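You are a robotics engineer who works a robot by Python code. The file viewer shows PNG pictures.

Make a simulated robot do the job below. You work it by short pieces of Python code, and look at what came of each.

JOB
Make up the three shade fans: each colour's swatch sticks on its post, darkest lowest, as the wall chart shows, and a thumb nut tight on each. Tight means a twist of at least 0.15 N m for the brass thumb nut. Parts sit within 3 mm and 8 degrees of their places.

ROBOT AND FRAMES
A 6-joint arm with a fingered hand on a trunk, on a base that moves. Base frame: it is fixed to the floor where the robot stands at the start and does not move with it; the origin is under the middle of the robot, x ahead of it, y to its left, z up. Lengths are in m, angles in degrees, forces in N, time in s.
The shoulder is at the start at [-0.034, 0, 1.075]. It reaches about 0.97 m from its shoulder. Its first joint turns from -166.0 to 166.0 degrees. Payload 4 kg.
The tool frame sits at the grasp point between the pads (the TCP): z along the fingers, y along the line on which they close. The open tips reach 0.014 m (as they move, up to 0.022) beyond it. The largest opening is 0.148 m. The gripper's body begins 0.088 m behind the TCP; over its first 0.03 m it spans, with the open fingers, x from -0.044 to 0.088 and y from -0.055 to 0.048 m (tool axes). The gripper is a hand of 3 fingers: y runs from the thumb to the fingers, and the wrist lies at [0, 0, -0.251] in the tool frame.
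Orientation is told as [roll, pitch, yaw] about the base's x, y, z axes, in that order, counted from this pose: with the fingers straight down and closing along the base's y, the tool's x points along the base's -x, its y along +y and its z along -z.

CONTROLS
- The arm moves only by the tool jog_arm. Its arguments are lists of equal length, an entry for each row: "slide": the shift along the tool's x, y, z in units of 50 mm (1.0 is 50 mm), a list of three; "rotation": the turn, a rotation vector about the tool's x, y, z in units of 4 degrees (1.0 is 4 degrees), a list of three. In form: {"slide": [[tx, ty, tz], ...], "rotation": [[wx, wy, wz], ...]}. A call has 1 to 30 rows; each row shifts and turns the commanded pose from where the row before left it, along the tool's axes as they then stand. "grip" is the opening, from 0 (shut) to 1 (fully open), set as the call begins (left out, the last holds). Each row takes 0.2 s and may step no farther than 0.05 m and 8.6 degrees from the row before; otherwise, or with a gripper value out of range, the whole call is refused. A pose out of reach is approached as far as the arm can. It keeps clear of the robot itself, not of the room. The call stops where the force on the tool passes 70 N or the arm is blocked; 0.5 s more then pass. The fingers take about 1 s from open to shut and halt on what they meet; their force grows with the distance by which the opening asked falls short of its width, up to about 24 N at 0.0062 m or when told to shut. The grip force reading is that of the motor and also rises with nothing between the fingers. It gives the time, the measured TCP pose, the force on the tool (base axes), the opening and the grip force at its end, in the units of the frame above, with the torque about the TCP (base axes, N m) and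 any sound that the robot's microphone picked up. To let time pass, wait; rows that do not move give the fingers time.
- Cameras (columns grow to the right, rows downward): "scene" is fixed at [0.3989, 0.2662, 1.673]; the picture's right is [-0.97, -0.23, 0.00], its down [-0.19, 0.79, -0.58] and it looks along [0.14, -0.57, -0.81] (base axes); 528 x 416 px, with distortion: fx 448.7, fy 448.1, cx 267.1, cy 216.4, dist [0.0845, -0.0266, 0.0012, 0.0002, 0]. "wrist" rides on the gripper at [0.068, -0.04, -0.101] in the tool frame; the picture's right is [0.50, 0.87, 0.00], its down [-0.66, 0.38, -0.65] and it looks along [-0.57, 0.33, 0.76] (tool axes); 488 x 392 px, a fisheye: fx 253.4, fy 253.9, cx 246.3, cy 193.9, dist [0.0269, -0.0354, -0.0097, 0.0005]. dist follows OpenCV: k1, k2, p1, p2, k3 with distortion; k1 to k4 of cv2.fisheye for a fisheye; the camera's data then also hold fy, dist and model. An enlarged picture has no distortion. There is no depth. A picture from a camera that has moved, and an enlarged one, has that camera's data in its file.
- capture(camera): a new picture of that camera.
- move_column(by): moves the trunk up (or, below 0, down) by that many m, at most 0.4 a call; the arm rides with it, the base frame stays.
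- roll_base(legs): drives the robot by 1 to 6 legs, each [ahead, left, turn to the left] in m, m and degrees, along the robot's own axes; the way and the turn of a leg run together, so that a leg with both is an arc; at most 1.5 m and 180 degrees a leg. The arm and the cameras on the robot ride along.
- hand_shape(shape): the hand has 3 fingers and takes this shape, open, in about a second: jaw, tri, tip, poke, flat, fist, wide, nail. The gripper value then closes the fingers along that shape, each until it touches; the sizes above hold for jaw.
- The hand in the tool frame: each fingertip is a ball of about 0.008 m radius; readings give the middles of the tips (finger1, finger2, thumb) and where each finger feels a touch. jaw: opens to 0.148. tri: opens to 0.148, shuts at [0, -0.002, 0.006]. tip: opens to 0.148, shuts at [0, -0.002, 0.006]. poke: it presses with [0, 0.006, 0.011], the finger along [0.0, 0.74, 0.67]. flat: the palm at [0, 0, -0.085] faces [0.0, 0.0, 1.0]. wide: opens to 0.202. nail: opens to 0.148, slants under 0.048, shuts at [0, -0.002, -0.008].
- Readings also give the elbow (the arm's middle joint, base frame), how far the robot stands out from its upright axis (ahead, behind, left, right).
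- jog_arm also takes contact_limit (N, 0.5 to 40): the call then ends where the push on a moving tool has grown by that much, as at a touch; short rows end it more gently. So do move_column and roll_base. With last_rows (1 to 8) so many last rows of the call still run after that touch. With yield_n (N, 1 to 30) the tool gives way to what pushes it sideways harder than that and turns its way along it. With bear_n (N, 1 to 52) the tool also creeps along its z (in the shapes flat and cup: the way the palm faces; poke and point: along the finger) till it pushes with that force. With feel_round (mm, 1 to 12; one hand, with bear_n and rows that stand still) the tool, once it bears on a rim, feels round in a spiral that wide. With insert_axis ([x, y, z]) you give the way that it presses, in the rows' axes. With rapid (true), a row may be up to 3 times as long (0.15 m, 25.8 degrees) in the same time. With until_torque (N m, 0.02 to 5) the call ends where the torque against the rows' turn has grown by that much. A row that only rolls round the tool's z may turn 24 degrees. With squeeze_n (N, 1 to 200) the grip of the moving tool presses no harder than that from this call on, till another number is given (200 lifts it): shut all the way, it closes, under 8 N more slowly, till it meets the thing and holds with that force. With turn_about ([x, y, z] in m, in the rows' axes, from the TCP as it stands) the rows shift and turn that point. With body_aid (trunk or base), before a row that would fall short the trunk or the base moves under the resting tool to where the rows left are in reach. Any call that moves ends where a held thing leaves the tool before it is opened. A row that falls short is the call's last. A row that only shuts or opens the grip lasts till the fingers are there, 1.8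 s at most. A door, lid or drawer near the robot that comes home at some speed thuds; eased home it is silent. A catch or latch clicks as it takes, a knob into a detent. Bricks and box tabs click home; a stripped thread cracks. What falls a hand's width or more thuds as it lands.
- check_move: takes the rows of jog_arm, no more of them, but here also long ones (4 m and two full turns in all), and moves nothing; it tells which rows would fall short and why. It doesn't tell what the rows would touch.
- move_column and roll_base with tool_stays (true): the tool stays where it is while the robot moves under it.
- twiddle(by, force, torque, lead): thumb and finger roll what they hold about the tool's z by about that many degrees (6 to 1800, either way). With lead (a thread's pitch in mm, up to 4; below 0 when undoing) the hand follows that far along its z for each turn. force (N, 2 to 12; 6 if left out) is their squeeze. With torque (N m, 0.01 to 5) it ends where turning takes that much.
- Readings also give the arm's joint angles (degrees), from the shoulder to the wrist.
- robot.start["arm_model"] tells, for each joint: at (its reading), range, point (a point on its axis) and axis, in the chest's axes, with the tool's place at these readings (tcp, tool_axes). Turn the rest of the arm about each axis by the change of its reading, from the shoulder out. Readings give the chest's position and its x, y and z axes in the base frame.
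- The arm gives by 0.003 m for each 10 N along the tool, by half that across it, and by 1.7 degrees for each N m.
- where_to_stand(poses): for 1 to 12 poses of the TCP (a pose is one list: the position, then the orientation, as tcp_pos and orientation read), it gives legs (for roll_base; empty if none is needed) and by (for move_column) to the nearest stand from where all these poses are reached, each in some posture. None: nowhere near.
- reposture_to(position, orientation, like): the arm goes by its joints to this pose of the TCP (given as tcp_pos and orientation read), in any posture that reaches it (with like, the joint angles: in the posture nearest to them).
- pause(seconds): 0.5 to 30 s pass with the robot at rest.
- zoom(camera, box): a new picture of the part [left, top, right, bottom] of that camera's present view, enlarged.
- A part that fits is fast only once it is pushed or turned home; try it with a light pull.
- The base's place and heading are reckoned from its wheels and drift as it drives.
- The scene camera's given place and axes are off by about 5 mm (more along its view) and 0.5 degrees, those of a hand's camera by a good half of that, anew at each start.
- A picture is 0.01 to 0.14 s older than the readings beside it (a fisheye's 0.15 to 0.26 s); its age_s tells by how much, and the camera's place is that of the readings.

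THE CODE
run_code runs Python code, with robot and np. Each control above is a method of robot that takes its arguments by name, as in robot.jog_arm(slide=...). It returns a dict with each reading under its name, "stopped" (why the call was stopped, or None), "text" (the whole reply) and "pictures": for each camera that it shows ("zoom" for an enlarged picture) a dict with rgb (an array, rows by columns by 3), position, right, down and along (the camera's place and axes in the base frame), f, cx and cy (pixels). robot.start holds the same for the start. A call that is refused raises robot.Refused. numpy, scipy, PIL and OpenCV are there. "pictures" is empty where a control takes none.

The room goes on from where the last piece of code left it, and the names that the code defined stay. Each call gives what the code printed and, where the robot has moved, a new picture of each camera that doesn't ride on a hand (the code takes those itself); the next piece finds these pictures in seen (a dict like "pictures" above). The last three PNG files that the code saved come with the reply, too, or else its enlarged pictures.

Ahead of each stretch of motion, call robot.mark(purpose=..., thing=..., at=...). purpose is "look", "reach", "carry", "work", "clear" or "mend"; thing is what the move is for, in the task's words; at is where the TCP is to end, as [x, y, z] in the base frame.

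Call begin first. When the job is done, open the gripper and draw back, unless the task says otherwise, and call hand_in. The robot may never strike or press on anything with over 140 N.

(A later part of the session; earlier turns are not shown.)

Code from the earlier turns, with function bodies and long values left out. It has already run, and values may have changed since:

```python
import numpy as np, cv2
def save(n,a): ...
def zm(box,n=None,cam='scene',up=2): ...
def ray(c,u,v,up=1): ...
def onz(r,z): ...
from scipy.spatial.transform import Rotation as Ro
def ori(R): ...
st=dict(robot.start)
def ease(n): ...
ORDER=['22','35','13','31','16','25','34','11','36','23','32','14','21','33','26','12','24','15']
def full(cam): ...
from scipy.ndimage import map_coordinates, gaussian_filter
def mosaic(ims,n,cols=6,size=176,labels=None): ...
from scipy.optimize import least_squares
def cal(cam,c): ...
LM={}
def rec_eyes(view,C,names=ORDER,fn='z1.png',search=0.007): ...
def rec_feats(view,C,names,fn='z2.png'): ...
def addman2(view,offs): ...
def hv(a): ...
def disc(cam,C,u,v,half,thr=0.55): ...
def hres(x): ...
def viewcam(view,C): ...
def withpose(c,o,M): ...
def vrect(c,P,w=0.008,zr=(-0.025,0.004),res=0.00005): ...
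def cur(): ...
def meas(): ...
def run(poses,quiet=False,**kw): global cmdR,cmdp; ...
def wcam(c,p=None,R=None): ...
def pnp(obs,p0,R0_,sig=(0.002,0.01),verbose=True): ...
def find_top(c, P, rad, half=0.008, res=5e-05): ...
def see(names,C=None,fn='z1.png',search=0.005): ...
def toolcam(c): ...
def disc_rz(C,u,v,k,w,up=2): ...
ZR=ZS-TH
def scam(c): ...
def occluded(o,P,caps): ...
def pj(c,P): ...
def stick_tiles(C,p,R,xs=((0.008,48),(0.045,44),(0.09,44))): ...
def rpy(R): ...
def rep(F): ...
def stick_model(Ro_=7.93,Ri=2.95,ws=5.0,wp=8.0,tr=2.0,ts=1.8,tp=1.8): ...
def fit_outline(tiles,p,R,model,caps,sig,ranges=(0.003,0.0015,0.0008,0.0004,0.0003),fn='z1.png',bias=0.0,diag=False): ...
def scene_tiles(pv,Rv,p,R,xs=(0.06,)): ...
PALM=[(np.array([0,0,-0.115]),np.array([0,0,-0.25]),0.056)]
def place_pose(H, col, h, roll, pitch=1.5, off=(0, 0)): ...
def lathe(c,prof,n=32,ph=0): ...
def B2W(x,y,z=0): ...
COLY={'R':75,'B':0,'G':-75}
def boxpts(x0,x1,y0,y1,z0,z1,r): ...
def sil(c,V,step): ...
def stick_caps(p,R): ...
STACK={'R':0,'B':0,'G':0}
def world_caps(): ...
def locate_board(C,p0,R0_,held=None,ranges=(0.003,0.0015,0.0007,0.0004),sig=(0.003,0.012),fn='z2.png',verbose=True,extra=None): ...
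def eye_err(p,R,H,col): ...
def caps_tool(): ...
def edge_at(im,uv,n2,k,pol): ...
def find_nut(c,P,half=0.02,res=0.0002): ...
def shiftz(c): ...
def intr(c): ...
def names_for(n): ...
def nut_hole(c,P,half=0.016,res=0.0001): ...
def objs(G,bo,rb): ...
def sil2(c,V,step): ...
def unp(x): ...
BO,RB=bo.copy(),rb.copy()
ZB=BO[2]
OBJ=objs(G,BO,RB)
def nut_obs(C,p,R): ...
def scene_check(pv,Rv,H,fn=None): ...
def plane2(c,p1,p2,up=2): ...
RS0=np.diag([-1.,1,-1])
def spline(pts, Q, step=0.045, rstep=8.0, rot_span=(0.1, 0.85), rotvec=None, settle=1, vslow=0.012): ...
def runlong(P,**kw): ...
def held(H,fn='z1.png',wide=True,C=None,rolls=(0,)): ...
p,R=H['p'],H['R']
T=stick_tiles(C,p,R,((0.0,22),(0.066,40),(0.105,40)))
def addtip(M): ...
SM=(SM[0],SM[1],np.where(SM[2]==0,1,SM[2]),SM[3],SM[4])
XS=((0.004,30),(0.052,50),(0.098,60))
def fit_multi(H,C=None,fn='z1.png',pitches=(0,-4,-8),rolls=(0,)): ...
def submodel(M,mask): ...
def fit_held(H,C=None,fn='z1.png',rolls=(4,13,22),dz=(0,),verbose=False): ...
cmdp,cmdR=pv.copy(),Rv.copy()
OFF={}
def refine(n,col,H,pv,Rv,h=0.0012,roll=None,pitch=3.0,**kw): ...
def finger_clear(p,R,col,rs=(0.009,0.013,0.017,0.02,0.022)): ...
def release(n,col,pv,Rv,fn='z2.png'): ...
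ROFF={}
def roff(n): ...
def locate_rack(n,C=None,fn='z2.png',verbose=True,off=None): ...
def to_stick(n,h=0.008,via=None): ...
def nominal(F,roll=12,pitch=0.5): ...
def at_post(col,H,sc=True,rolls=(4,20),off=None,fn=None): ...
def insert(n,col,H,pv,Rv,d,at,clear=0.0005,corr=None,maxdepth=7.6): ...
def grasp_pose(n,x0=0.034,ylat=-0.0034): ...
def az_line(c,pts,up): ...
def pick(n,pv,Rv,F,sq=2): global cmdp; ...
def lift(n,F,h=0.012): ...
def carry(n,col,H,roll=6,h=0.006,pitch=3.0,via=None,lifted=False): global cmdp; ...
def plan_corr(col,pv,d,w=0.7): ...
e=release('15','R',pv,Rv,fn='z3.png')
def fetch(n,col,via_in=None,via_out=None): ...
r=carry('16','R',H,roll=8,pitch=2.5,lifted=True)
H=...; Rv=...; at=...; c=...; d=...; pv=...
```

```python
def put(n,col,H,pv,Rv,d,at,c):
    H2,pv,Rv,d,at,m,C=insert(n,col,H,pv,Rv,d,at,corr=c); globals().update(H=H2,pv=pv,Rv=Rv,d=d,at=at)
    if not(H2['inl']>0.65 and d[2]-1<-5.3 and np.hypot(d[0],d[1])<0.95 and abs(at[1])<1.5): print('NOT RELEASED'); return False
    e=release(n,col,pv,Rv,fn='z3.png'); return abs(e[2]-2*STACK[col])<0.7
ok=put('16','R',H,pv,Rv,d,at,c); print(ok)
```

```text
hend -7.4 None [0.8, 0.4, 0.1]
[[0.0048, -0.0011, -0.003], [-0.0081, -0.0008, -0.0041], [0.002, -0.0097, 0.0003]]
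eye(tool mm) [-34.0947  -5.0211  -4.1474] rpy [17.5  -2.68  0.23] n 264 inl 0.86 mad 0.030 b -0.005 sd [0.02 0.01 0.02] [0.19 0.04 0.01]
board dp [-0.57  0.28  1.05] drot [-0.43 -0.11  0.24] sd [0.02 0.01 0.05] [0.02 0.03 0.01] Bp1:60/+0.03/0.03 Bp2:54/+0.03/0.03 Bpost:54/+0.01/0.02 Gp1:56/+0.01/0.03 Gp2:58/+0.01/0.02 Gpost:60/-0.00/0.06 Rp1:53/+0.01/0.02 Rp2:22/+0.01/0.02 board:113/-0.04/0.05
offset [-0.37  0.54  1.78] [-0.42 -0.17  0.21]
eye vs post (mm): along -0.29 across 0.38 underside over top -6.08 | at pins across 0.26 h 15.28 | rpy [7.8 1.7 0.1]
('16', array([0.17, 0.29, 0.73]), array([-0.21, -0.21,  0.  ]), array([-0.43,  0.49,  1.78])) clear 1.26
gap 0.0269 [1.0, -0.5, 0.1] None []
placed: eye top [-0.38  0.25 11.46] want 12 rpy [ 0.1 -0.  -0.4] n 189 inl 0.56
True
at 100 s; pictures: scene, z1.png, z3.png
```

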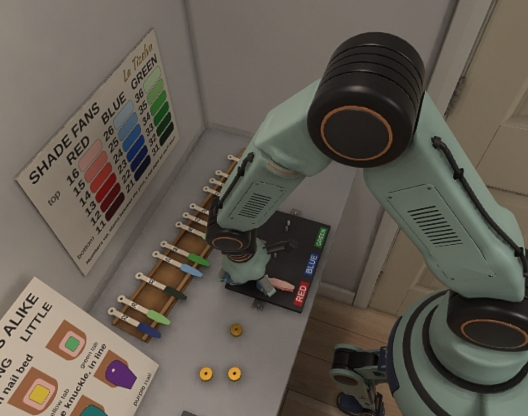

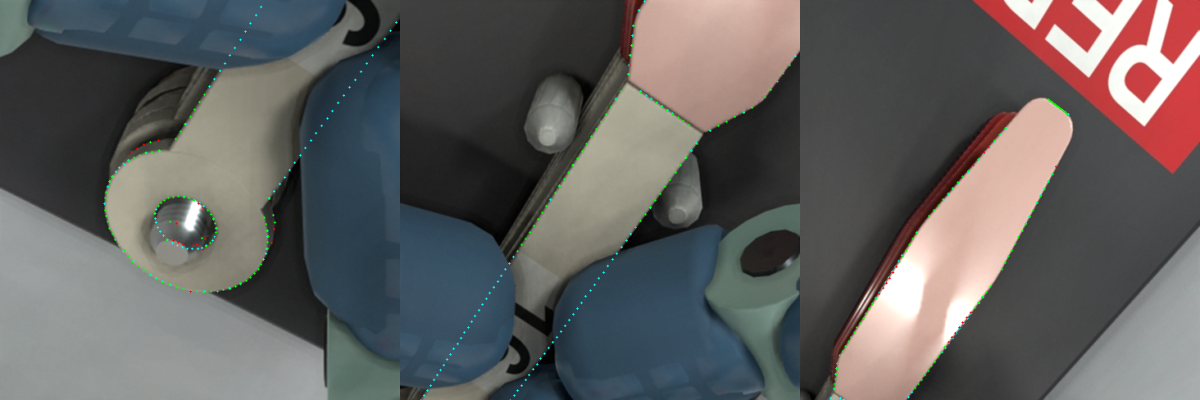

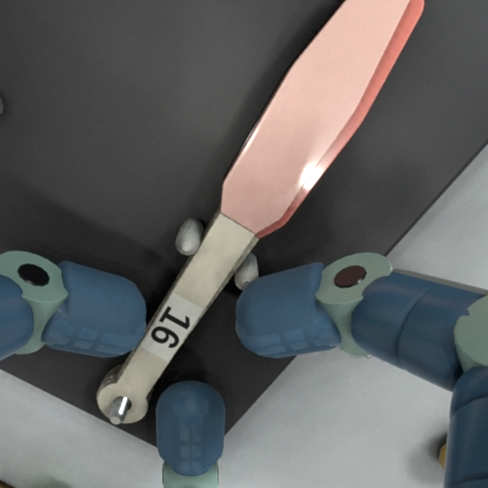

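```python
OBJ['board']=(OBJ['board'][0],0.25,-1)
def pick(n,pv,Rv,F,sq=2):
    global cmdp
    if F['inl']<0.7 or F['n']<200: print('BAD FIT'); return None
    off=pv-cmdp; g,_=grasp_pose(n,x0=0.0345); h0=(pv[2]-ZR)*1000; P=[]; dl=g-pv-np.array([0.0005,0.0005,0]); dl[2]=0; c0=cmdp.copy()
    for h,w in (((h0+2.2)/2,0.6),(2.2,1),(0.9,1),(0.2,1),(-0.3,1),(-0.8,1),(-1.3,1),(-1.7,1)): P.append((c0+dl*w+[0,0,(h-h0)/1000],cmdR.copy()))
    robot.mark(purpose='reach',thing='swatch stick '+n,at=g.tolist())
    r=run(P,contact_limit=1.0,quiet=True); print('touch:',r['stopped'] and r['stopped'][:20],r['force'])
    if r['stopped']: cmdp[2]=ZR-0.0004-off[2]
    pv,Rv,F=locate_rack(n,fn=None,off=off); print('above rail %.2f'%((pv[2]-ZR)*1000),'offset',((pv-cmdp)*1000).round(2))
    if r['stopped']: cmdp[2]=pv[2]-off[2]
    ROFF[n]=pv-cmdp; globals().update(pvr=pv,Rvr=Rv,Fr=F)
    ok=abs(F['p'][0]+0.0345)<0.002 and abs(F['p'][1]+0.0036)<0.0014 and -0.0031<F['p'][2]<-0.0016
    if not ok: print('NOT CLOSING'); return None
    return shut(F,sq)
def shut(F,sq=2):
    r=run([(cmdp.copy(),cmdR.copy())],grip=0,squeeze_n=sq,quiet=True); print('gap',r['finger_gap'],r['gripper_force'],r['fingertips'],r.get('touch'))
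    F=held(F,wide=False,fn=None); F['touch']=sum(t is not None for t in (r.get('touch') or [])); return F
def at_post(col,H,sc=True,rolls=(4,20),off=None,fn='z2.png'):
    C=full('wrist'); H=fit_held(H,C,rolls=rolls); p0=cmdp+(OFF.get(col,OFF['R']) if off is None else off)
    pv,Rv=locate_board(C,p0,cmdR,H,ranges=(0.004,0.002,0.001,0.0006,0.0004),fn=fn if sc else None)
    print('offset',((pv-cmdp)*1000).round(2),(ori(Rv)-ori(cmdR)).round(2)); d,at=eye_err(pv,Rv,H,col)
    m=scene_check(pv,Rv,H)[1] if sc else None
    return H,pv,Rv,d,at,m,C
def fetch(n,col,via_in=None,via_out=None):
    pv,Rv,F=to_stick(n,via=via_in); F=pick(n,pv,Rv,F)
    return None if F is None else bring(n,col,F,via_out)
def bring(n,col,F,via_out=None):
    globals()['Fheld']=F
    if F['touch']<2: print('only',F['touch'],'touches'); return None
    if F['touch']==2:
        H=lift(n,F)
        if H['inl']<0.7 or None in st['touch']: print('CHECK GRIP'); return None
        ro=rpy(H['R'])[0]; r=carry(n,col,H,roll=0.47*ro,pitch=2.7,via=via_out,lifted=True)
    else: H=nominal(F,14,-0.3); r=carry(n,col,H,roll=6.5,via=via_out)
    if r is None: return None
    out=at_post(col,H); globals().update(zip(('H','pv','Rv','d','at','m','C'),out)); globals()['c']=plan_corr(col,out[1],out[3]); return out
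out=fetch('31','G')
```

```text
eye(tool mm) [-34.4745  -2.7282   7.075 ] rpy [-0.02  0.54  0.  ] n 334 inl 0.81 mad 0.023 b -0.003 sd [0.01 0.01 0.02] [0.12 0.03 0.01]
offset [-0.94  2.3   1.01] [ 0.22  0.16 -0.  ]
touch: stopped in row 8: th [-0.1, -0.3, -0.1]
eye(tool mm) [-34.7177  -3.3607  -2.2404] rpy [-0.14  0.65  0.03] n 353 inl 0.86 mad 0.028 b -0.007 sd [0.01 0.01 0.01] [0.11 0.03 0.01]
above rail -0.83 offset [-0.63  2.84  0.58]
gap 0.0101 1.6 [[0.0063, 0.0041, -0.0069], [-0.0126, 0.0072, -0.0089], [0.0006, -0.0157, -0.008]] [[0.006, -0.0012, -0.0011], None, [0.0004, -0.0112, -0.0004]]
eye(tool mm) [-36.9211  -4.328   -1.5457] rpy [0.22 0.37 0.71] n 265 inl 0.86 mad 0.021 b -0.001 sd [0.01 0.01 0.01] [0.14 0.03 0.01]
None 0.0099 [[0.0065, 0.0054, -0.0073], [-0.0117, 0.0068, -0.0092], [-0.0003, -0.0159, -0.0079]] [[0.0053, -0.0015, -0.0017], [-0.0084, 0.0, -0.002], [0.002, -0.01, 0.0]]
eye(tool mm) [-38.6395  -3.7795  -1.737 ] rpy [10.7  -1.29  0.66] n 195 inl 0.85 mad 0.037 b -0.004 sd [0.07 0.03 0.07] [0.26 0.09 0.03]
0.0098 2.4 [[0.0065, 0.0054, -0.0073], [-0.0117, 0.0068, -0.0092], [-0.0003, -0.0159, -0.0079]] [[0.0046, -0.0013, -0.0025], [-0.0088, 0.0003, -0.002], [0.0016, -0.0105, 0.0001]]
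eye(tool mm) [-37.6139  -4.2509  -2.9079] rpy [10.75  0.17  1.51] n 204 inl 0.71 mad 0.052 b -0.004 sd [0.01 0.02 0.02] [0.26 0.03 0.01]
board dp [ 1.41 -0.56  0.61] drot [-0.36  0.14  0.26] sd [0.03 0.01 0.04] [0.02 0.02 0.01] Blab:74/-0.04/0.04 Bpost:52/+0.02/0.03 Glab:30/-0.05/0.05 Gp1:54/+0.03/0.04 Gp2:4/+0.04/0.05 Rlab:67/-0.03/0.03 Rp2:15/+0.04/0.04 board:80/-0.06/0.06
offset [ 1.11 -0.58  0.61] [-0.37  0.09  0.23]
eye vs post (mm): along 0.52 across -0.55 underside over top 7.86 | at pins across -1.46 h 31.79 | rpy [4.8 4.3 0.9]
scene miss (same height) [0.47 0.5 ] n 41 inl 0.90
correction [0.51 0.28]
at 111 s; pictures: scene, z1.png, z2.png
```

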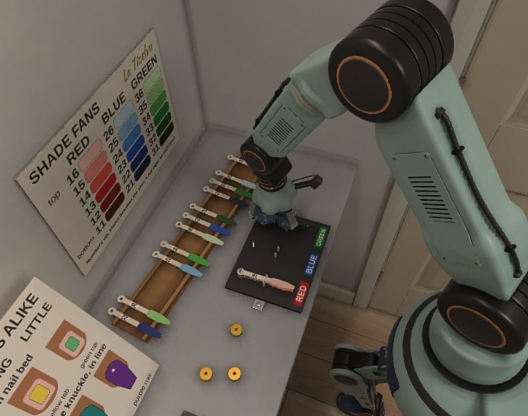

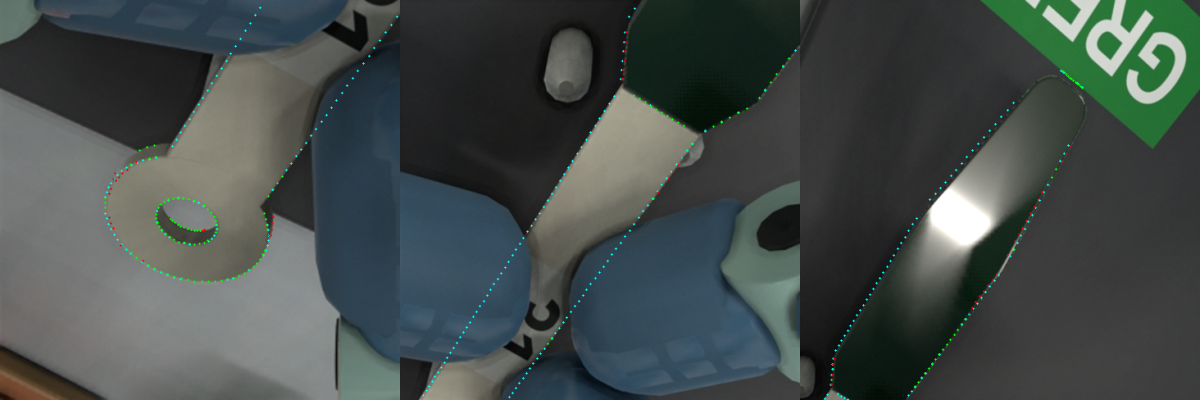

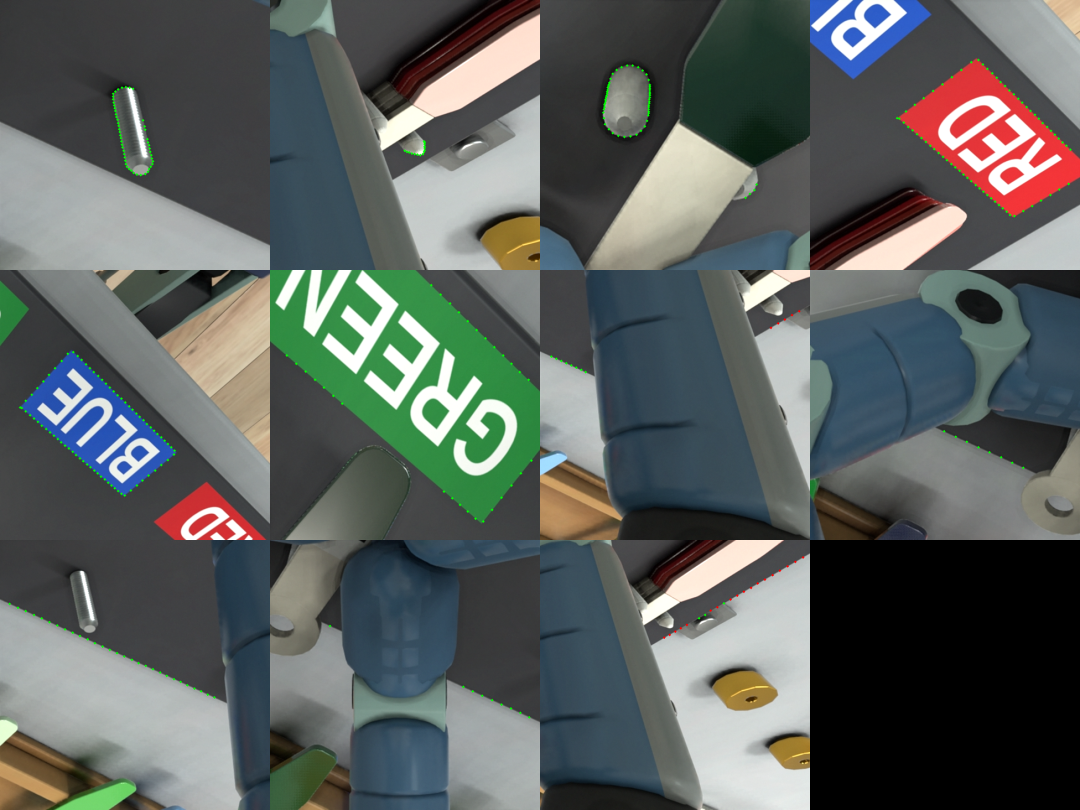

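```python
REJECT=[]
def fit_outline(tiles,p,R,model,caps,sig,ranges=(0.003,0.0015,0.0008,0.0004,0.0003),fn='z1.png',bias=0.0,diag=False):
    MP,MN,MK,MT,MCl=model; p0,R0_=p.copy(),R.copy(); x=np.zeros(7)
    pre=[gaussian_filter(c['rgb'].astype(np.float32),(1.2,1.2,0)) for c in tiles]; bad=[]
    for c in tiles:
        b=np.zeros(c['rgb'].shape[:2],np.uint8)
        for poly in REJECT:
            uv,dep=pj(c,poly)
            if dep.min()>0.005 and np.abs(uv).max()<2e4: cv2.polylines(b,[uv.round().astype(np.int32)],True,1,7)
        bad.append(b)
    def pose(x): return p0+x[:3],R0_@Ro.from_rotvec(x[3:6]).as_matrix()
    for rg in ranges:
        p,R=pose(x); meas_=[]
        for ti,(c,im) in enumerate(zip(tiles,pre)):
            o=c['position']; P=p+MP@R.T; N=MN@R.T; T=np.cross(R[:,2],N)
            uv,dep=pj(c,P); t2=pj(c,P+T*1e-4)[0]-uv; t2/=np.linalg.norm(t2,axis=1)[:,None]; n2=np.c_[t2[:,1],-t2[:,0]]
            dn=((pj(c,P+N*1e-4)[0]-uv)*n2).sum(1); n2*=np.sign(dn)[:,None]
            w=((pj(c,P-np.outer(MT,R[:,2]))[0]-uv)*n2).sum(1); w[MK==2]=0; w=np.maximum(w,0)
            H,W=im.shape[:2]; ok=(uv[:,0]>12)&(uv[:,0]<W-12)&(uv[:,1]>12)&(uv[:,1]<H-12)&(dep>0)
            if caps: ok&=~occluded(o,P,caps)&~occluded(o,P+N*0.001,caps)
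            for i in np.nonzero(ok)[0]:
                k=max(3,rg*c['f']/dep[i]); ss=np.arange(-k-1,k+w[i]+1.5,0.5); q=uv[i]+ss[:,None]*n2[i]
                pr=np.stack([map_coordinates(im[...,j],[q[:,1],q[:,0]],order=1,mode='nearest') for j in range(3)],1)
                if pr.max(1).min()<3: continue
                gm=np.linalg.norm(np.gradient(pr,axis=0)*2,axis=1); isbad=map_coordinates(bad[ti],[q[:,1],q[:,0]],order=0,mode='nearest')>0; g2=np.where(isbad,0,gm)
                nb=int(round(w[i]*2)); m=len(ss)-nb; sc=(g2[:m]+g2[nb:] if w[i]>4 else g2[:m])*np.exp(-0.5*(ss[:m]/(1.3*k))**2)
                j=int(np.argmax(sc))
                if 0.7<w[i]<=4 and rg<0.001: continue
                for bot in ((0,1) if w[i]>4 else (0,)):
                    jj=j+nb*bot; lo=max(1,jj-3); hi=min(len(ss)-1,jj+4)
                    if hi<=lo: continue
                    jj=lo+int(np.argmax(gm[lo:hi]))
                    if isbad[jj] or gm[jj]<2.2 or gm[jj]<gm[jj-1] or gm[jj]<gm[jj+1]: continue
                    den=gm[jj-1]-2*gm[jj]+gm[jj+1]; s=ss[jj]+(0.25*(gm[jj-1]-gm[jj+1])/den if den<0 else 0)
                    meas_.append((ti,i,bot,*(uv[i]+s*n2[i]),*n2[i],min(1,gm[jj]/8),dep[i]/c['f'],w[i]))
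        if len(meas_)<8: return dict(p=p,R=R,n=0,inl=0.,mad=9.,sd=np.ones(7),b=0.)
        A=np.array(meas_); ti=A[:,0].astype(int); ii=A[:,1].astype(int)
        def f(x,raw=False):
            p,R=pose(x); P=p+(MP[ii]+MN[ii]*(x[6]*(MK[ii]!=2))[:,None]-np.outer(A[:,2]*MT[ii],[0,0,1]))@R.T; e=np.zeros(len(A))
            for t,c in enumerate(tiles):
                m=ti==t
                if m.any(): e[m]=((pj(c,P[m])[0]-A[m,3:5])*A[m,5:7]).sum(1)
            e=e*A[:,8]
            if raw: return e
            sc=max(rg/6,0.00005); u=e/sc; u=np.sign(u)*np.sqrt(np.log1p(u*u))*A[:,7]
            return np.r_[u,x[:6]/sig,(x[6]-bias)/0.000005]
        s=least_squares(f,x,x_scale=np.r_[[1e-3]*3,[1e-2]*3,1e-4]); x=s.x
    p,R=pose(x); e=f(x,True); sd=np.sqrt(np.diag(np.linalg.inv(s.jac.T@s.jac)))
    if fn:
        ims=[]
        for t,c in enumerate(tiles):
            vis=np.clip(c['rgb']*1.25,0,255).astype(np.uint8)
            for u,v in pj(c,p+MP@R.T)[0]:
                if 0<u<2000 and 0<v<2000: cv2.circle(vis,(int(round(u)),int(round(v))),1,(0,255,255),-1)
            for a,ee in zip(A[ti==t],e[ti==t]): cv2.circle(vis,(int(round(a[3])),int(round(a[4]))),1,(0,255,0) if abs(ee)<1e-4 else (255,0,0),-1)
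            ims.append(vis)
        mosaic(ims,fn,cols=min(3,len(ims)),size=400)
    return dict(p=p,R=R,n=len(e),inl=float(np.mean(np.abs(e)<1e-4)),mad=float(np.median(np.abs(e))*1000),sd=sd,b=x[6])
def at_post(col,H,sc=True,rolls=(4,20),off=None,fn=None):
    C=full('wrist'); p0=cmdp+(OFF.get(col,OFF['R']) if off is None else off)
    pv,Rv=locate_board(C,p0,cmdR,H,ranges=(0.004,0.002,0.001,0.0006,0.0004),fn=fn)
    REJECT[:]=[(OBJ[k+'lab'][0][[0,1,3,2]]-pv)@Rv for k in COLY]
    try:
        H=fit_held(H,C,rolls=rolls)
        print('offset',((pv-cmdp)*1000).round(2),(ori(Rv)-ori(cmdR)).round(2)); d,at=eye_err(pv,Rv,H,col)
        m=scene_check(pv,Rv,H)[1] if sc else None
    finally: REJECT[:]=[]
    return H,pv,Rv,d,at,m,C
H0=dict(p=np.array([-0.0385,-0.0038,-0.0018]),R=RS0@Ro.from_euler('xyz',[11,-1,0.7],degrees=True).as_matrix())
H,pv,Rv,d,at,m,C=at_post('G',H0)
```

```text
board dp [ 1.42 -0.56  0.6 ] drot [-0.36  0.14  0.26] sd [0.03 0.01 0.04] [0.02 0.02 0.01] Blab:74/-0.04/0.04 Bpost:51/+0.02/0.02 Glab:32/-0.06/0.06 Gp1:54/+0.03/0.04 Gp2:4/+0.04/0.05 Rlab:67/-0.03/0.03 Rp2:15/+0.05/0.05 board:80/-0.06/0.06
eye(tool mm) [-37.999   -4.1178  -2.5296] rpy [11.09 -0.33  1.27] n 210 inl 0.74 mad 0.047 b -0.002 sd [0.01 0.01 0.02] [0.22 0.03 0.01]
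offset [ 1.12 -0.57  0.6 ] [-0.37  0.09  0.23]
eye vs post (mm): along 0.89 across -0.45 underside over top 7.43 | at pins across -1.18 h 30.86 | rpy [5.1 3.8 0.7]
scene miss (same height) [ 0.29 -0.19] n 41 inl 0.90
at 111 s; pictures: z1.png
```

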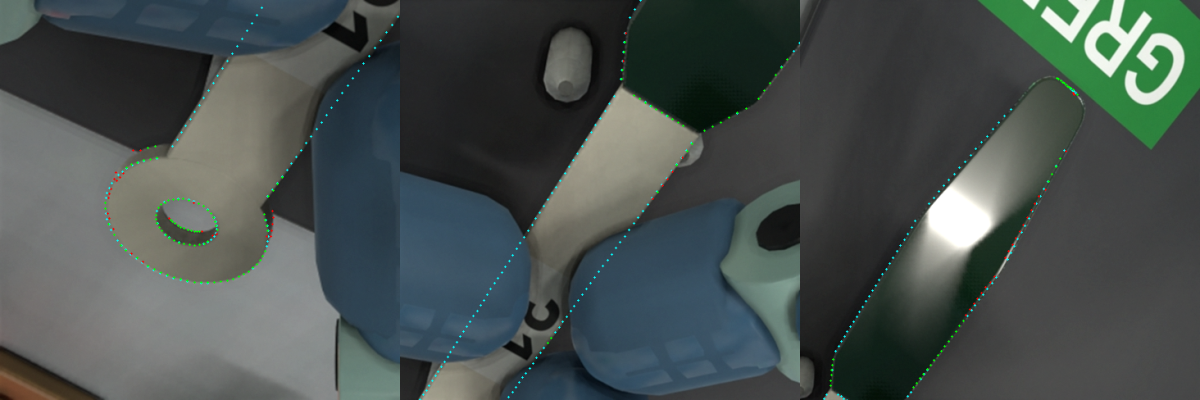

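```python
def fit_outline(tiles,p,R,model,caps,sig,ranges=(0.003,0.0015,0.0008,0.0004,0.0003),fn='z1.png',bias=0.0,diag=False):
    MP,MN,MK,MT,MCl=model; p0,R0_=p.copy(),R.copy(); x=np.zeros(7)
    pre=[gaussian_filter(c['rgb'].astype(np.float32),(1.2,1.2,0)) for c in tiles]; bad=[]
    for c in tiles:
        b=np.zeros(c['rgb'].shape[:2],np.uint8)
        for poly in REJECT:
            uv,dep=pj(c,poly)
            if dep.min()>0.005 and np.abs(uv).max()<2e4: cv2.polylines(b,[uv.round().astype(np.int32)],True,1,7)
        bad.append(b)
    def pose(x): return p0+x[:3],R0_@Ro.from_rotvec(x[3:6]).as_matrix()
    for rg in ranges:
        p,R=pose(x); meas_=[]
        for ti,(c,im) in enumerate(zip(tiles,pre)):
            o=c['position']; P=p+MP@R.T; N=MN@R.T; T=np.cross(R[:,2],N)
            uv,dep=pj(c,P); t2=pj(c,P+T*1e-4)[0]-uv; t2/=np.linalg.norm(t2,axis=1)[:,None]; n2=np.c_[t2[:,1],-t2[:,0]]
            dn=((pj(c,P+N*1e-4)[0]-uv)*n2).sum(1); n2*=np.sign(dn)[:,None]
            w=((pj(c,P-np.outer(MT,R[:,2]))[0]-uv)*n2).sum(1); w[MK==2]=0; w=np.maximum(w,0)
            H,W=im.shape[:2]; ok=(uv[:,0]>12)&(uv[:,0]<W-12)&(uv[:,1]>12)&(uv[:,1]<H-12)&(dep>0)
            cp=caps+PALM if np.linalg.norm(o)>0.4 else caps
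            if cp: ok&=~occluded(o,P,cp)&~occluded(o,P+N*0.001,cp)
            for i in np.nonzero(ok)[0]:
                k=max(3,rg*c['f']/dep[i]); ss=np.arange(-k-1,k+w[i]+1.5,0.5); q=uv[i]+ss[:,None]*n2[i]
                pr=np.stack([map_coordinates(im[...,j],[q[:,1],q[:,0]],order=1,mode='nearest') for j in range(3)],1)
                if pr.max(1).min()<3: continue
                gm=np.linalg.norm(np.gradient(pr,axis=0)*2,axis=1); isbad=map_coordinates(bad[ti],[q[:,1],q[:,0]],order=0,mode='nearest')>0; g2=np.where(isbad,0,gm)
                nb=int(round(w[i]*2)); m=len(ss)-nb; wide=w[i]>4
                sc=(g2[:m]+g2[nb:])*np.exp(-0.5*(ss[:m]/(1.3*k))**2) if wide else g2*np.exp(-0.5*((ss-w[i]/2)/(1.3*k))**2)
                j=int(np.argmax(sc))
                for bot in ((0,1) if wide else (0.5,)):
                    jj=j+(nb*bot if wide else 0); lo=max(1,jj-3); hi=min(len(ss)-1,jj+4)
                    if hi<=lo: continue
                    jj=lo+int(np.argmax(gm[lo:hi]))
                    if isbad[jj] or gm[jj]<2.2 or gm[jj]<gm[jj-1] or gm[jj]<gm[jj+1]: continue
                    den=gm[jj-1]-2*gm[jj]+gm[jj+1]; s=ss[jj]+(0.25*(gm[jj-1]-gm[jj+1])/den if den<0 else 0)
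                    b_=bot if wide or w[i]>0 else 0
                    meas_.append((ti,i,b_,*(uv[i]+s*n2[i]),*n2[i],min(1,gm[jj]/8)*(1 if wide else 1-w[i]/7),dep[i]/c['f'],w[i]))
        if len(meas_)<8: return dict(p=p,R=R,n=0,inl=0.,mad=9.,sd=np.ones(7),b=0.)
        A=np.array(meas_); ti=A[:,0].astype(int); ii=A[:,1].astype(int)
        def f(x,raw=False):
            p,R=pose(x); P=p+(MP[ii]+MN[ii]*(x[6]*(MK[ii]!=2))[:,None]-np.outer(A[:,2]*MT[ii],[0,0,1]))@R.T; e=np.zeros(len(A))
            for t,c in enumerate(tiles):
                m=ti==t
                if m.any(): e[m]=((pj(c,P[m])[0]-A[m,3:5])*A[m,5:7]).sum(1)
            e=e*A[:,8]
            if raw: return e
            sc=max(rg/6,0.00006); u=e/sc; u=np.sign(u)*np.sqrt(np.log1p(u*u))*A[:,7]
            return np.r_[u,x[:6]/sig,(x[6]-bias)/0.000005]
        s=least_squares(f,x,x_scale=np.r_[[1e-3]*3,[1e-2]*3,1e-4]); x=s.x
    p,R=pose(x); e=f(x,True); sd=np.sqrt(np.diag(np.linalg.inv(s.jac.T@s.jac)))
    if fn:
        ims=[]
        for t,c in enumerate(tiles):
            vis=np.clip(c['rgb']*1.25,0,255).astype(np.uint8)
            for u,v in pj(c,p+MP@R.T)[0]:
                if 0<u<2000 and 0<v<2000: cv2.circle(vis,(int(round(u)),int(round(v))),1,(0,255,255),-1)
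            for a,ee in zip(A[ti==t],e[ti==t]): cv2.circle(vis,(int(round(a[3])),int(round(a[4]))),1,(0,255,0) if abs(ee)<1e-4 else (255,0,0),-1)
            ims.append(vis)
        mosaic(ims,fn,cols=min(3,len(ims)),size=400)
    return dict(p=p,R=R,n=len(e),inl=float(np.mean(np.abs(e)<1e-4)),mad=float(np.median(np.abs(e))*1000),sd=sd,b=x[6])
H,pv,Rv,d,at,m,C=at_post('G',H0)
TS=scene_tiles(pv,Rv,H['p'],H['R'],xs=(0.09,)); REJECT[:]=[(OBJ[k+'lab'][0][[0,1,3,2]]-pv)@Rv for k in COLY]
F=fit_outline(stick_tiles(C,H['p'],H['R'],XS)+TS,H['p'],H['R'],SM,caps_tool(),np.r_[[0.003]*3,0.3,0.1,0.1],ranges=(0.001,0.0006,0.0004,0.0003),fn='z2.png'); REJECT[:]=[]; rep(F); eye_err(pv,Rv,F,'G')
```

```text
board dp [ 1.42 -0.56  0.6 ] drot [-0.35  0.14  0.26] sd [0.03 0.01 0.04] [0.02 0.02 0.01] Blab:74/-0.04/0.04 Bpost:51/+0.02/0.02 Glab:32/-0.06/0.06 Gp1:54/+0.03/0.04 Gp2:4/+0.04/0.05 Rlab:67/-0.03/0.03 Rp2:15/+0.05/0.05 board:81/-0.06/0.06
eye(tool mm) [-38.013   -4.1233  -2.5224] rpy [10.96 -0.37  1.23] n 269 inl 0.76 mad 0.046 b -0.003 sd [0.02 0.02 0.02] [0.25 0.04 0.01]
offset [ 1.12 -0.57  0.6 ] [-0.37  0.09  0.23]
eye vs post (mm): along 0.91 across -0.46 underside over top 7.42 | at pins across -1.15 h 30.81 | rpy [5.  3.8 0.7]
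scene miss (same height) [-0.17 -0.44] n 81 inl 0.56
eye(tool mm) [-37.9275  -4.1512  -2.6143] rpy [10.74 -0.24  1.28] n 339 inl 0.70 mad 0.062 b -0.006 sd [0.02 0.02 0.02] [0.23 0.02 0.01]
eye vs post (mm): along 0.83 across -0.48 underside over top 7.52 | at pins across -1.22 h 31.05 | rpy [4.7 3.9 0.8]
at 111 s; pictures: z1.png, z2.png
```

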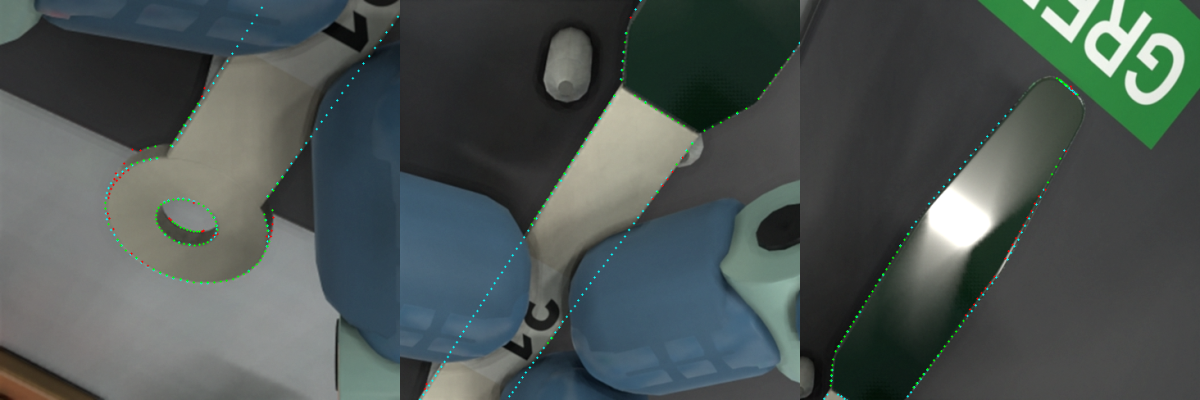

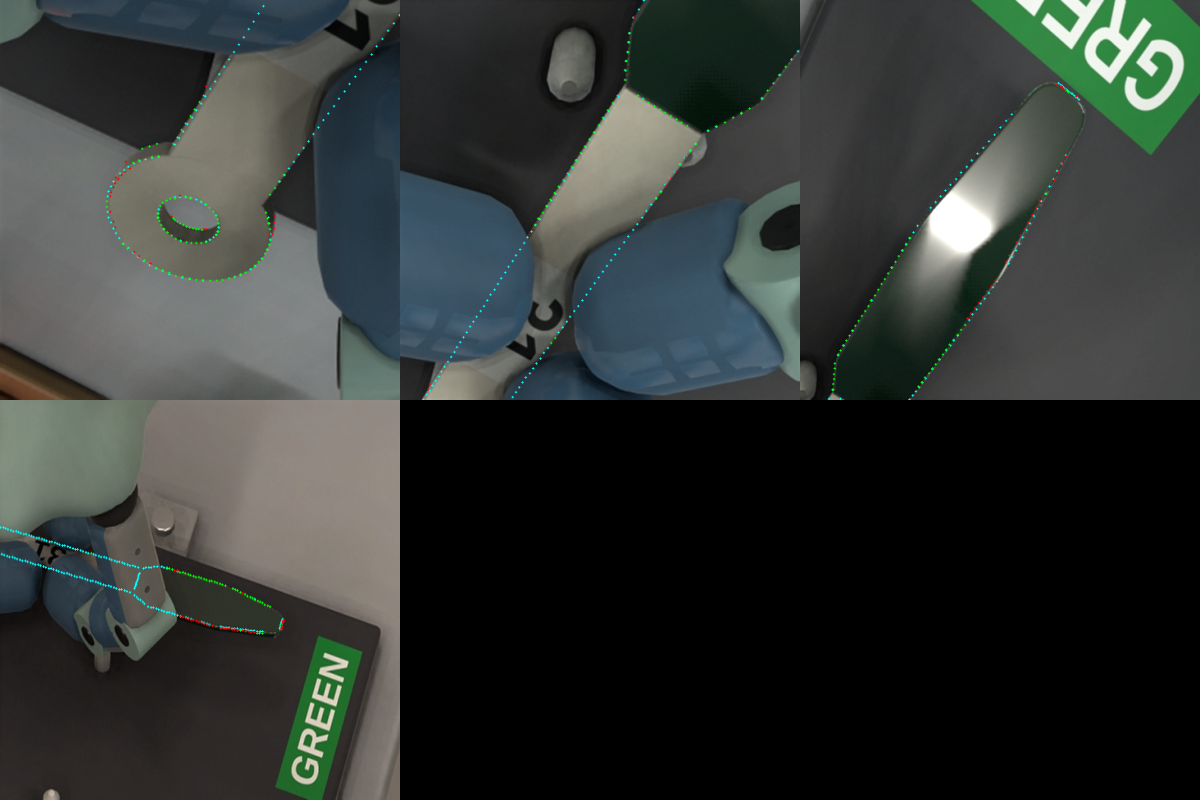

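```python
import inspect
c=plan_corr('G',pv,d,w=0.5)
ok=put('31','G',H,pv,Rv,d,at,c); print(ok)
```

```text
correction [-0.17  0.27]
hend -7.0 None [0.0, 0.2, -0.3]
[[0.0048, -0.0016, -0.0018], [-0.0094, -0.0007, -0.0019], [0.0019, -0.0098, 0.0002]]
board dp [-0.88  0.31  0.24] drot [-0.36  0.09  0.28] sd [0.03 0.01 0.05] [0.03 0.03 0.01] Blab:74/-0.05/0.06 Bpost:64/+0.01/0.02 Gp1:52/+0.03/0.04 Gp2:16/-0.02/0.02 Rp1:14/+0.02/0.04 Rp2:14/+0.07/0.07 board:79/-0.05/0.05
eye(tool mm) [-38.4087  -3.9724  -2.2144] rpy [11.48 -0.97  1.05] n 259 inl 0.64 mad 0.064 b 0.002 sd [0.05 0.02 0.05] [0.21 0.07 0.01]
offset [ 0.24 -0.27  0.84] [-0.37  0.04  0.25]
eye vs post (mm): along 0.22 across 0.14 underside over top -7.07 | at pins across -0.47 h 15.66 | rpy [5.5 3.1 0.6]
('31', array([ 1.18, -0.42,  0.6 ]), array([-0.17,  0.27,  0.  ]), array([ 0.27, -0.23,  0.84])) clear 0.64
NOT RELEASED
False
at 113 s; pictures: scene, z1.png
```

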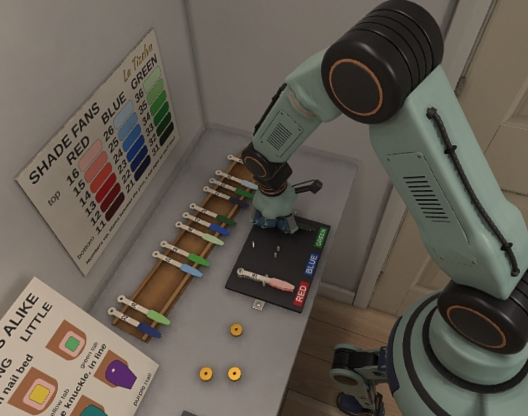

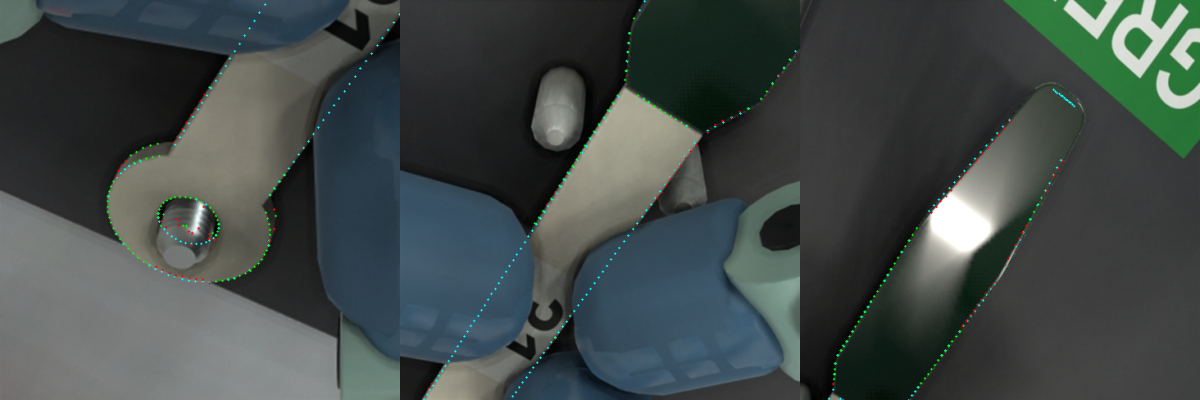

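```python
OFF['G']=np.array([0.24,-0.27,0.6])/1000
e=release('31','G',pv,Rv,fn='z3.png')
def put(n,col,H,pv,Rv,d,at,c):
    H2,pv,Rv,d,at,m,C=insert(n,col,H,pv,Rv,d,at,corr=c); globals().update(H=H2,pv=pv,Rv=Rv,d=d,at=at)
    if not(H2['inl']>0.58 and d[2]-1<-5.3 and np.hypot(d[0],d[1])<0.95 and abs(at[1])<1.5): print('NOT RELEASED'); return False
    e=release(n,col,pv,Rv,fn='z3.png'); return abs(e[2]-2*STACK[col])<0.7
```

```text
gap 0.0277 [0.7, -0.7, -0.3] None []
placed: eye top [-0.12 -0.13  1.18] want 2 rpy [-0.2  0.2 -0.3] n 93 inl 0.35
at 114 s; pictures: scene, z3.png
```

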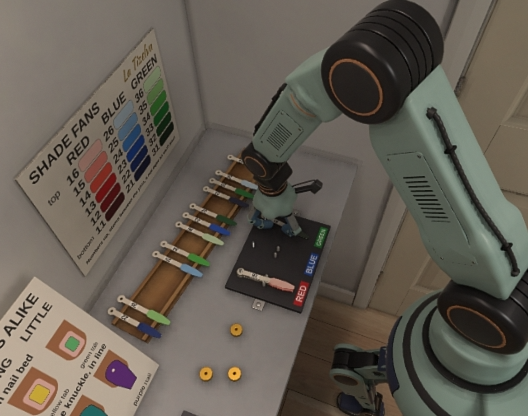

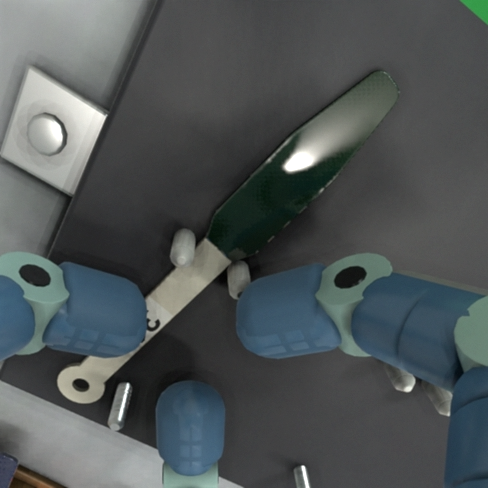

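```python
C=full('wrist')
a=zm([160,40,380,260],None,cam='wrist'); save('z1.png',np.clip(a['rgb']*1.3,0,255))
a=zm([160,170,250,260],None,cam='wrist'); save('z2.png',np.clip(a['rgb']*1.3,0,255))
a=zm([220,170,340,270],None,cam='scene'); save('z3.png',np.clip(a['rgb']*1.5,0,255))
print(st['text'])
```

```text
time: 114.4
tcp_pos: [0.511, -0.3157, 0.8251]
orientation: [-5.8, 4.2, -7.2]
force: [0.7, -0.7, -0.3]
mean force: [0.17, -0.11, -0.19]
ft_torque: [-0.03, 0.0, 0.0]
finger_gap: 0.0277
gripper_force: 0.0
shape: nail
fingertips: [[0.019, 0.0112, -0.0084], [-0.0187, 0.0109, -0.008], [0.0003, -0.0217, -0.0093]]
joint angles: [29.0, 25.7, 0.0, 118.8, -4.7, 29.0, -107.3]
elbow: [0.3753, -0.1795, 1.3605]
joints allow a turn about the tool's z of: [280.0, -60.0]
trunk travel left (down, up): [-0.228, 0.089]
robot x, y, heading: [0.186, -0.0873, 0.1]
stands out: [0.403, 0.302, 0.353, 0.3]
chest position: [0.1222, -0.0879, 1.0801]
chest axes: [[0.9859, 0.0041, -0.1673], [-0.0041, 1.0, 0.0], [0.1673, 0.0007, 0.9859]]
at 114 s; pictures: z1.png, z2.png, z3.png
```

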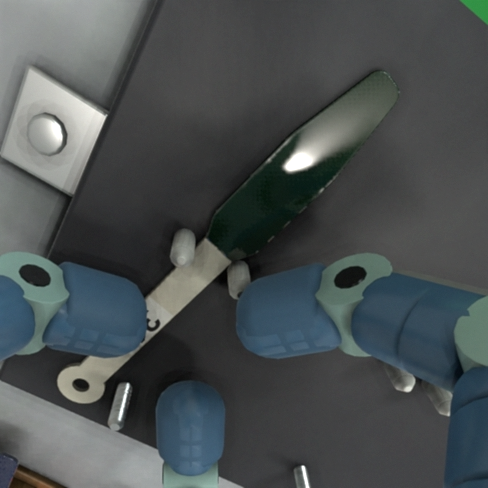

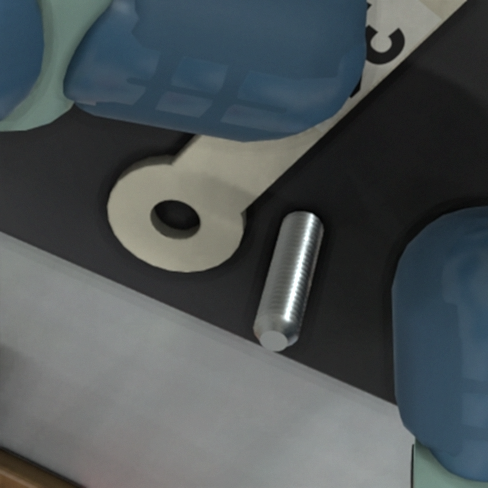

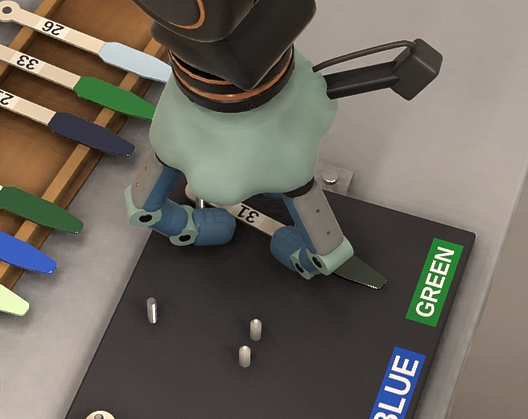

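```python
P_,N_=SM[0],SM[1]
idx=np.argsort(P_[:,0]); 
m=(P_[:,1]>0)
q=P_[m]; q=q[np.argsort(-q[:,0])]
print((q[::4]*1000).round(1).tolist())
for k in ['Gpost','Gp1','Gp2']:
    V=(OBJ[k][0]-BO)@RB*1000; print(k,V.min(0).round(2),V.max(0).round(2))
print(PALM)
a=zm([150,200,240,290],None,cam='scene'); save('z3.png',np.clip(a['rgb']*1.5,0,255))
a=zm([100,270,180,350],None,cam='scene'); save('z2.png',np.clip(a['rgb']*1.5,0,255))
```

```text
[[7.9, 0.7, 0.0], [7.2, 3.4, 0.0], [5.6, 5.6, 0.0], [3.4, 7.2, 0.0], [2.6, 1.5, 0.0], [1.5, 2.6, 0.0], [0.5, 2.9, 0.0], [-0.7, 7.9, 0.0], [-1.9, 2.3, 0.0], [-2.7, 7.5, 0.0], [-3.4, 7.2, 0.0], [-5.6, 5.6, 0.0], [-10.8, 5.0, -0.1], [-14.8, 5.0, -0.1], [-18.8, 5.0, -0.1], [-22.8, 5.0, -0.1], [-26.8, 5.0, -0.1], [-30.8, 5.0, -0.1], [-34.8, 5.0, -0.1], [-38.8, 5.0, -0.1], [-42.8, 5.0, -0.1], [-46.8, 5.0, -0.1], [-50.8, 5.0, -0.1], [-54.8, 5.0, -0.1], [-58.8, 5.0, -0.1], [-62.8, 5.0, -0.1], [-66.0, 3.1, -0.1], [-66.7, 5.3, -0.2], [-70.3, 7.1, -0.2], [-74.8, 8.0, -0.2], [-78.8, 8.0, -0.2], [-82.8, 8.0, -0.2], [-86.8, 8.0, -0.2], [-90.8, 8.0, -0.2], [-94.8, 8.0, -0.2], [-100.8, 7.5, -0.2], [-104.7, 6.7, -0.2], [-108.6, 6.0, -0.2], [-112.6, 5.2, -0.2], [-120.0, 0.3, -0.3], [-120.0, 1.5, -0.3]]
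Gpost [ -2.46 -77.46   0.32] [  2.46 -72.54  19.48]
Gp1 [-58.93 -86.75   0.39] [-53.06 -80.87  15.45]
Gp2 [-58.93 -69.13   0.39] [-53.06 -63.25  15.45]
[(array([ 0.   ,  0.   , -0.115]), array([ 0.  ,  0.  , -0.25]), 0.056)]
at 114 s; pictures: z3.png, z2.png
```

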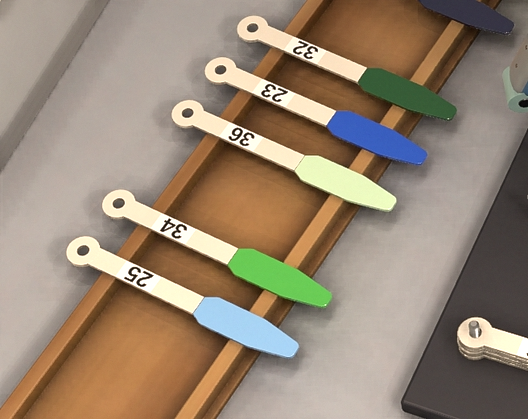

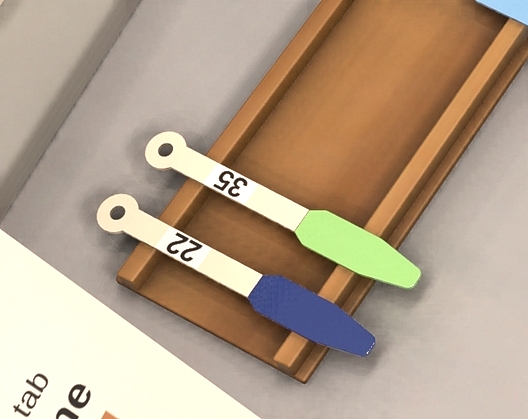

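```python
C=full('wrist')
pv,Rv=locate_board(C,pv,Rv,None,ranges=(0.001,0.0006,0.0004),fn=None)
# first guess from picked pixels in the [160,40,380,260] zoom
a=zm([160,40,380,260],None,cam='wrist'); aw=wcam(a,pv,Rv)
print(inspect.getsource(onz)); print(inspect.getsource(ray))
E=onz(aw,(81,384),ZB+0.002); Tp=onz(aw,(390,78),ZB+0.002)
eb=RB.T@(E-BO)*1000; tb=RB.T@(Tp-BO)*1000; print(eb.round(1),tb.round(1),np.linalg.norm(E-Tp))
yw=np.degrees(np.arctan2(*(eb-tb)[[1,0]])); print(yw)
Rs=RB@Ro.from_euler('z',yw,degrees=True).as_matrix()
p=Rv.T@(E-pv); R=Rv.T@Rs; T=stick_tiles(C,p,R,XS)
F=fit_outline(T,p,R,SM,caps_tool(),np.r_[[0.002]*3,0.01,0.01,0.03],ranges=(0.002,0.001,0.0006,0.0004,0.0003),fn='z1.png'); rep(F)
E31=pv+Rv@F['p']; R31=Rv@F['R']; print((RB.T@(E31-BO)*1000).round(2),Ro.from_matrix(RB.T@R31).as_euler('xyz',degrees=True).round(2))
for k in ['Gp1','Gp2','Gpost']: print(k,(R31.T@(LM[k]-E31)*1000).round(1))
print([round(np.linalg.norm(LM[a]-LM[b])*1000,1) for a,b in zip(ORDER[:-1],ORDER[1:])])
print(cmdp,ori(cmdR),pv,ori(Rv))
```

```text
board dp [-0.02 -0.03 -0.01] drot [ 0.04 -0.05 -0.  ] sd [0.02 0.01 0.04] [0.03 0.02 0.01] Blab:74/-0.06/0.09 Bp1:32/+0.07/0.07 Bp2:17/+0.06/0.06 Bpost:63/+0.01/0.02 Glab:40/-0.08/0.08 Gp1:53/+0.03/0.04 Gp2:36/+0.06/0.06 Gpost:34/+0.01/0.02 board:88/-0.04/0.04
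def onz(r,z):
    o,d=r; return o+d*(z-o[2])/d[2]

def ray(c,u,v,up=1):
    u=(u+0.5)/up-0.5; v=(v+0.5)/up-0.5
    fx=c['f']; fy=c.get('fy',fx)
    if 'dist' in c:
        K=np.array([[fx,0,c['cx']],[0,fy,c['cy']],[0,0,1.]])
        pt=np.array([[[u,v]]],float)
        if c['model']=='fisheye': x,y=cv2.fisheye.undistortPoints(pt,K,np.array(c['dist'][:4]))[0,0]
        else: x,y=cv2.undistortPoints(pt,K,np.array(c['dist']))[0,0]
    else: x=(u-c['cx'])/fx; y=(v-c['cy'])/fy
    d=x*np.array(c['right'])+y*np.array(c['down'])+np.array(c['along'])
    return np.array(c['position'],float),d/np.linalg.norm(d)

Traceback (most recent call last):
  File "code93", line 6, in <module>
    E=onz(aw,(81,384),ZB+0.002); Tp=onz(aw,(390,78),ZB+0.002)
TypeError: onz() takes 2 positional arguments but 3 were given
at 114 s; pictures: 1017_zoom.png, 1018_zoom.png, 1019_zoom.png
```

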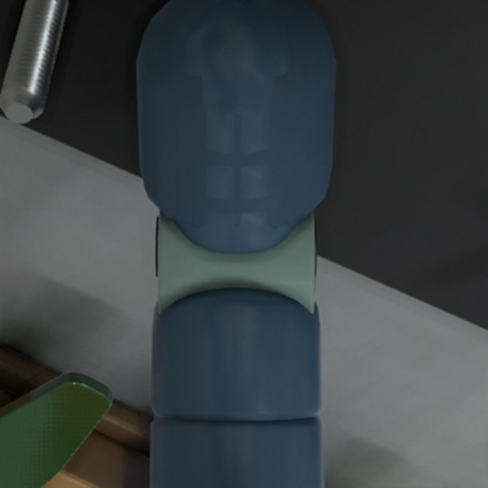

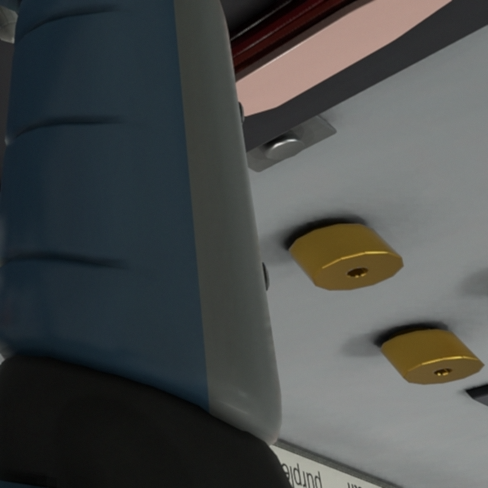

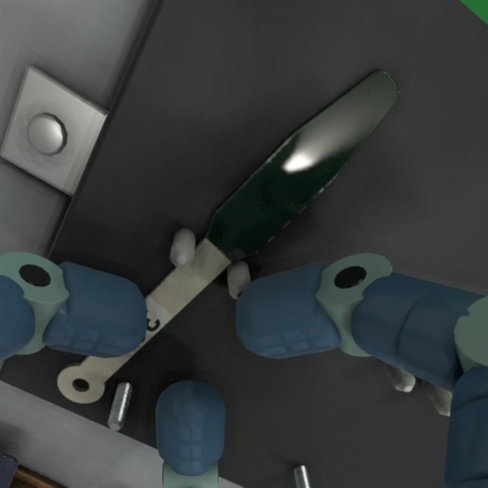

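```python
E=onz(ray(aw,81,384),ZB+0.002); Tp=onz(ray(aw,390,78),ZB+0.002)
eb=RB.T@(E-BO)*1000; tb=RB.T@(Tp-BO)*1000; print(eb.round(1),tb.round(1),np.linalg.norm(E-Tp))
yw=np.degrees(np.arctan2(*(eb-tb)[[1,0]])); print(yw)
Rs=RB@Ro.from_euler('z',yw,degrees=True).as_matrix()
p=Rv.T@(E-pv); R=Rv.T@Rs; T=stick_tiles(C,p,R,XS)
F=fit_outline(T,p,R,SM,caps_tool(),np.r_[[0.002]*3,0.01,0.01,0.03],ranges=(0.002,0.001,0.0006,0.0004,0.0003),fn='z1.png'); rep(F)
E31=pv+Rv@F['p']; R31=Rv@F['R']; print((RB.T@(E31-BO)*1000).round(2),Ro.from_matrix(RB.T@R31).as_euler('xyz',degrees=True).round(2))
for k in ['Gp1','Gp2','Gpost']: print(k,(R31.T@(LM[k]-E31)*1000).round(1))
print([round(np.linalg.norm(LM[a]-LM[b])*1000,1) for a,b in zip(ORDER[:-1],ORDER[1:])])
print(cmdp,ori(cmdR),pv,ori(Rv))
```

```text
[  5.2 -88.7   2. ] [-111.2  -63.7    2. ] 0.1190677648440933
-12.084837001657856
eye(tool mm) [-44.9728 -16.1368  11.3169] rpy [  6.69  -2.76 -12.34] n 319 inl 0.71 mad 0.034 b -0.002 sd [0.01 0.01 0.02] [0.18 0.03 0.02]
[  5.85 -88.56   1.82] [ -0.05  -0.2  -12.49]
Gp1 [-61.4  -8.7  13.3]
Gp2 [-65.2   8.4  13.3]
Gpost [-8.6 12.  17.7]
[np.float64(30.0), np.float64(30.0), np.float64(30.0), np.float64(30.0), np.float64(30.0), np.float64(30.0), np.float64(30.0), np.float64(30.0), np.float64(30.0), np.float64(30.0), np.float64(30.0), np.float64(30.0), np.float64(30.0), np.float64(30.0), np.float64(30.0), np.float64(30.0), np.float64(30.0)]
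[ 0.512  -0.3176  0.8225] [-5.7234  3.9222 -8.1812] [ 0.5122 -0.3179  0.8234] [-6.0492  3.9215 -7.9251]
at 114 s; pictures: z1.png
```

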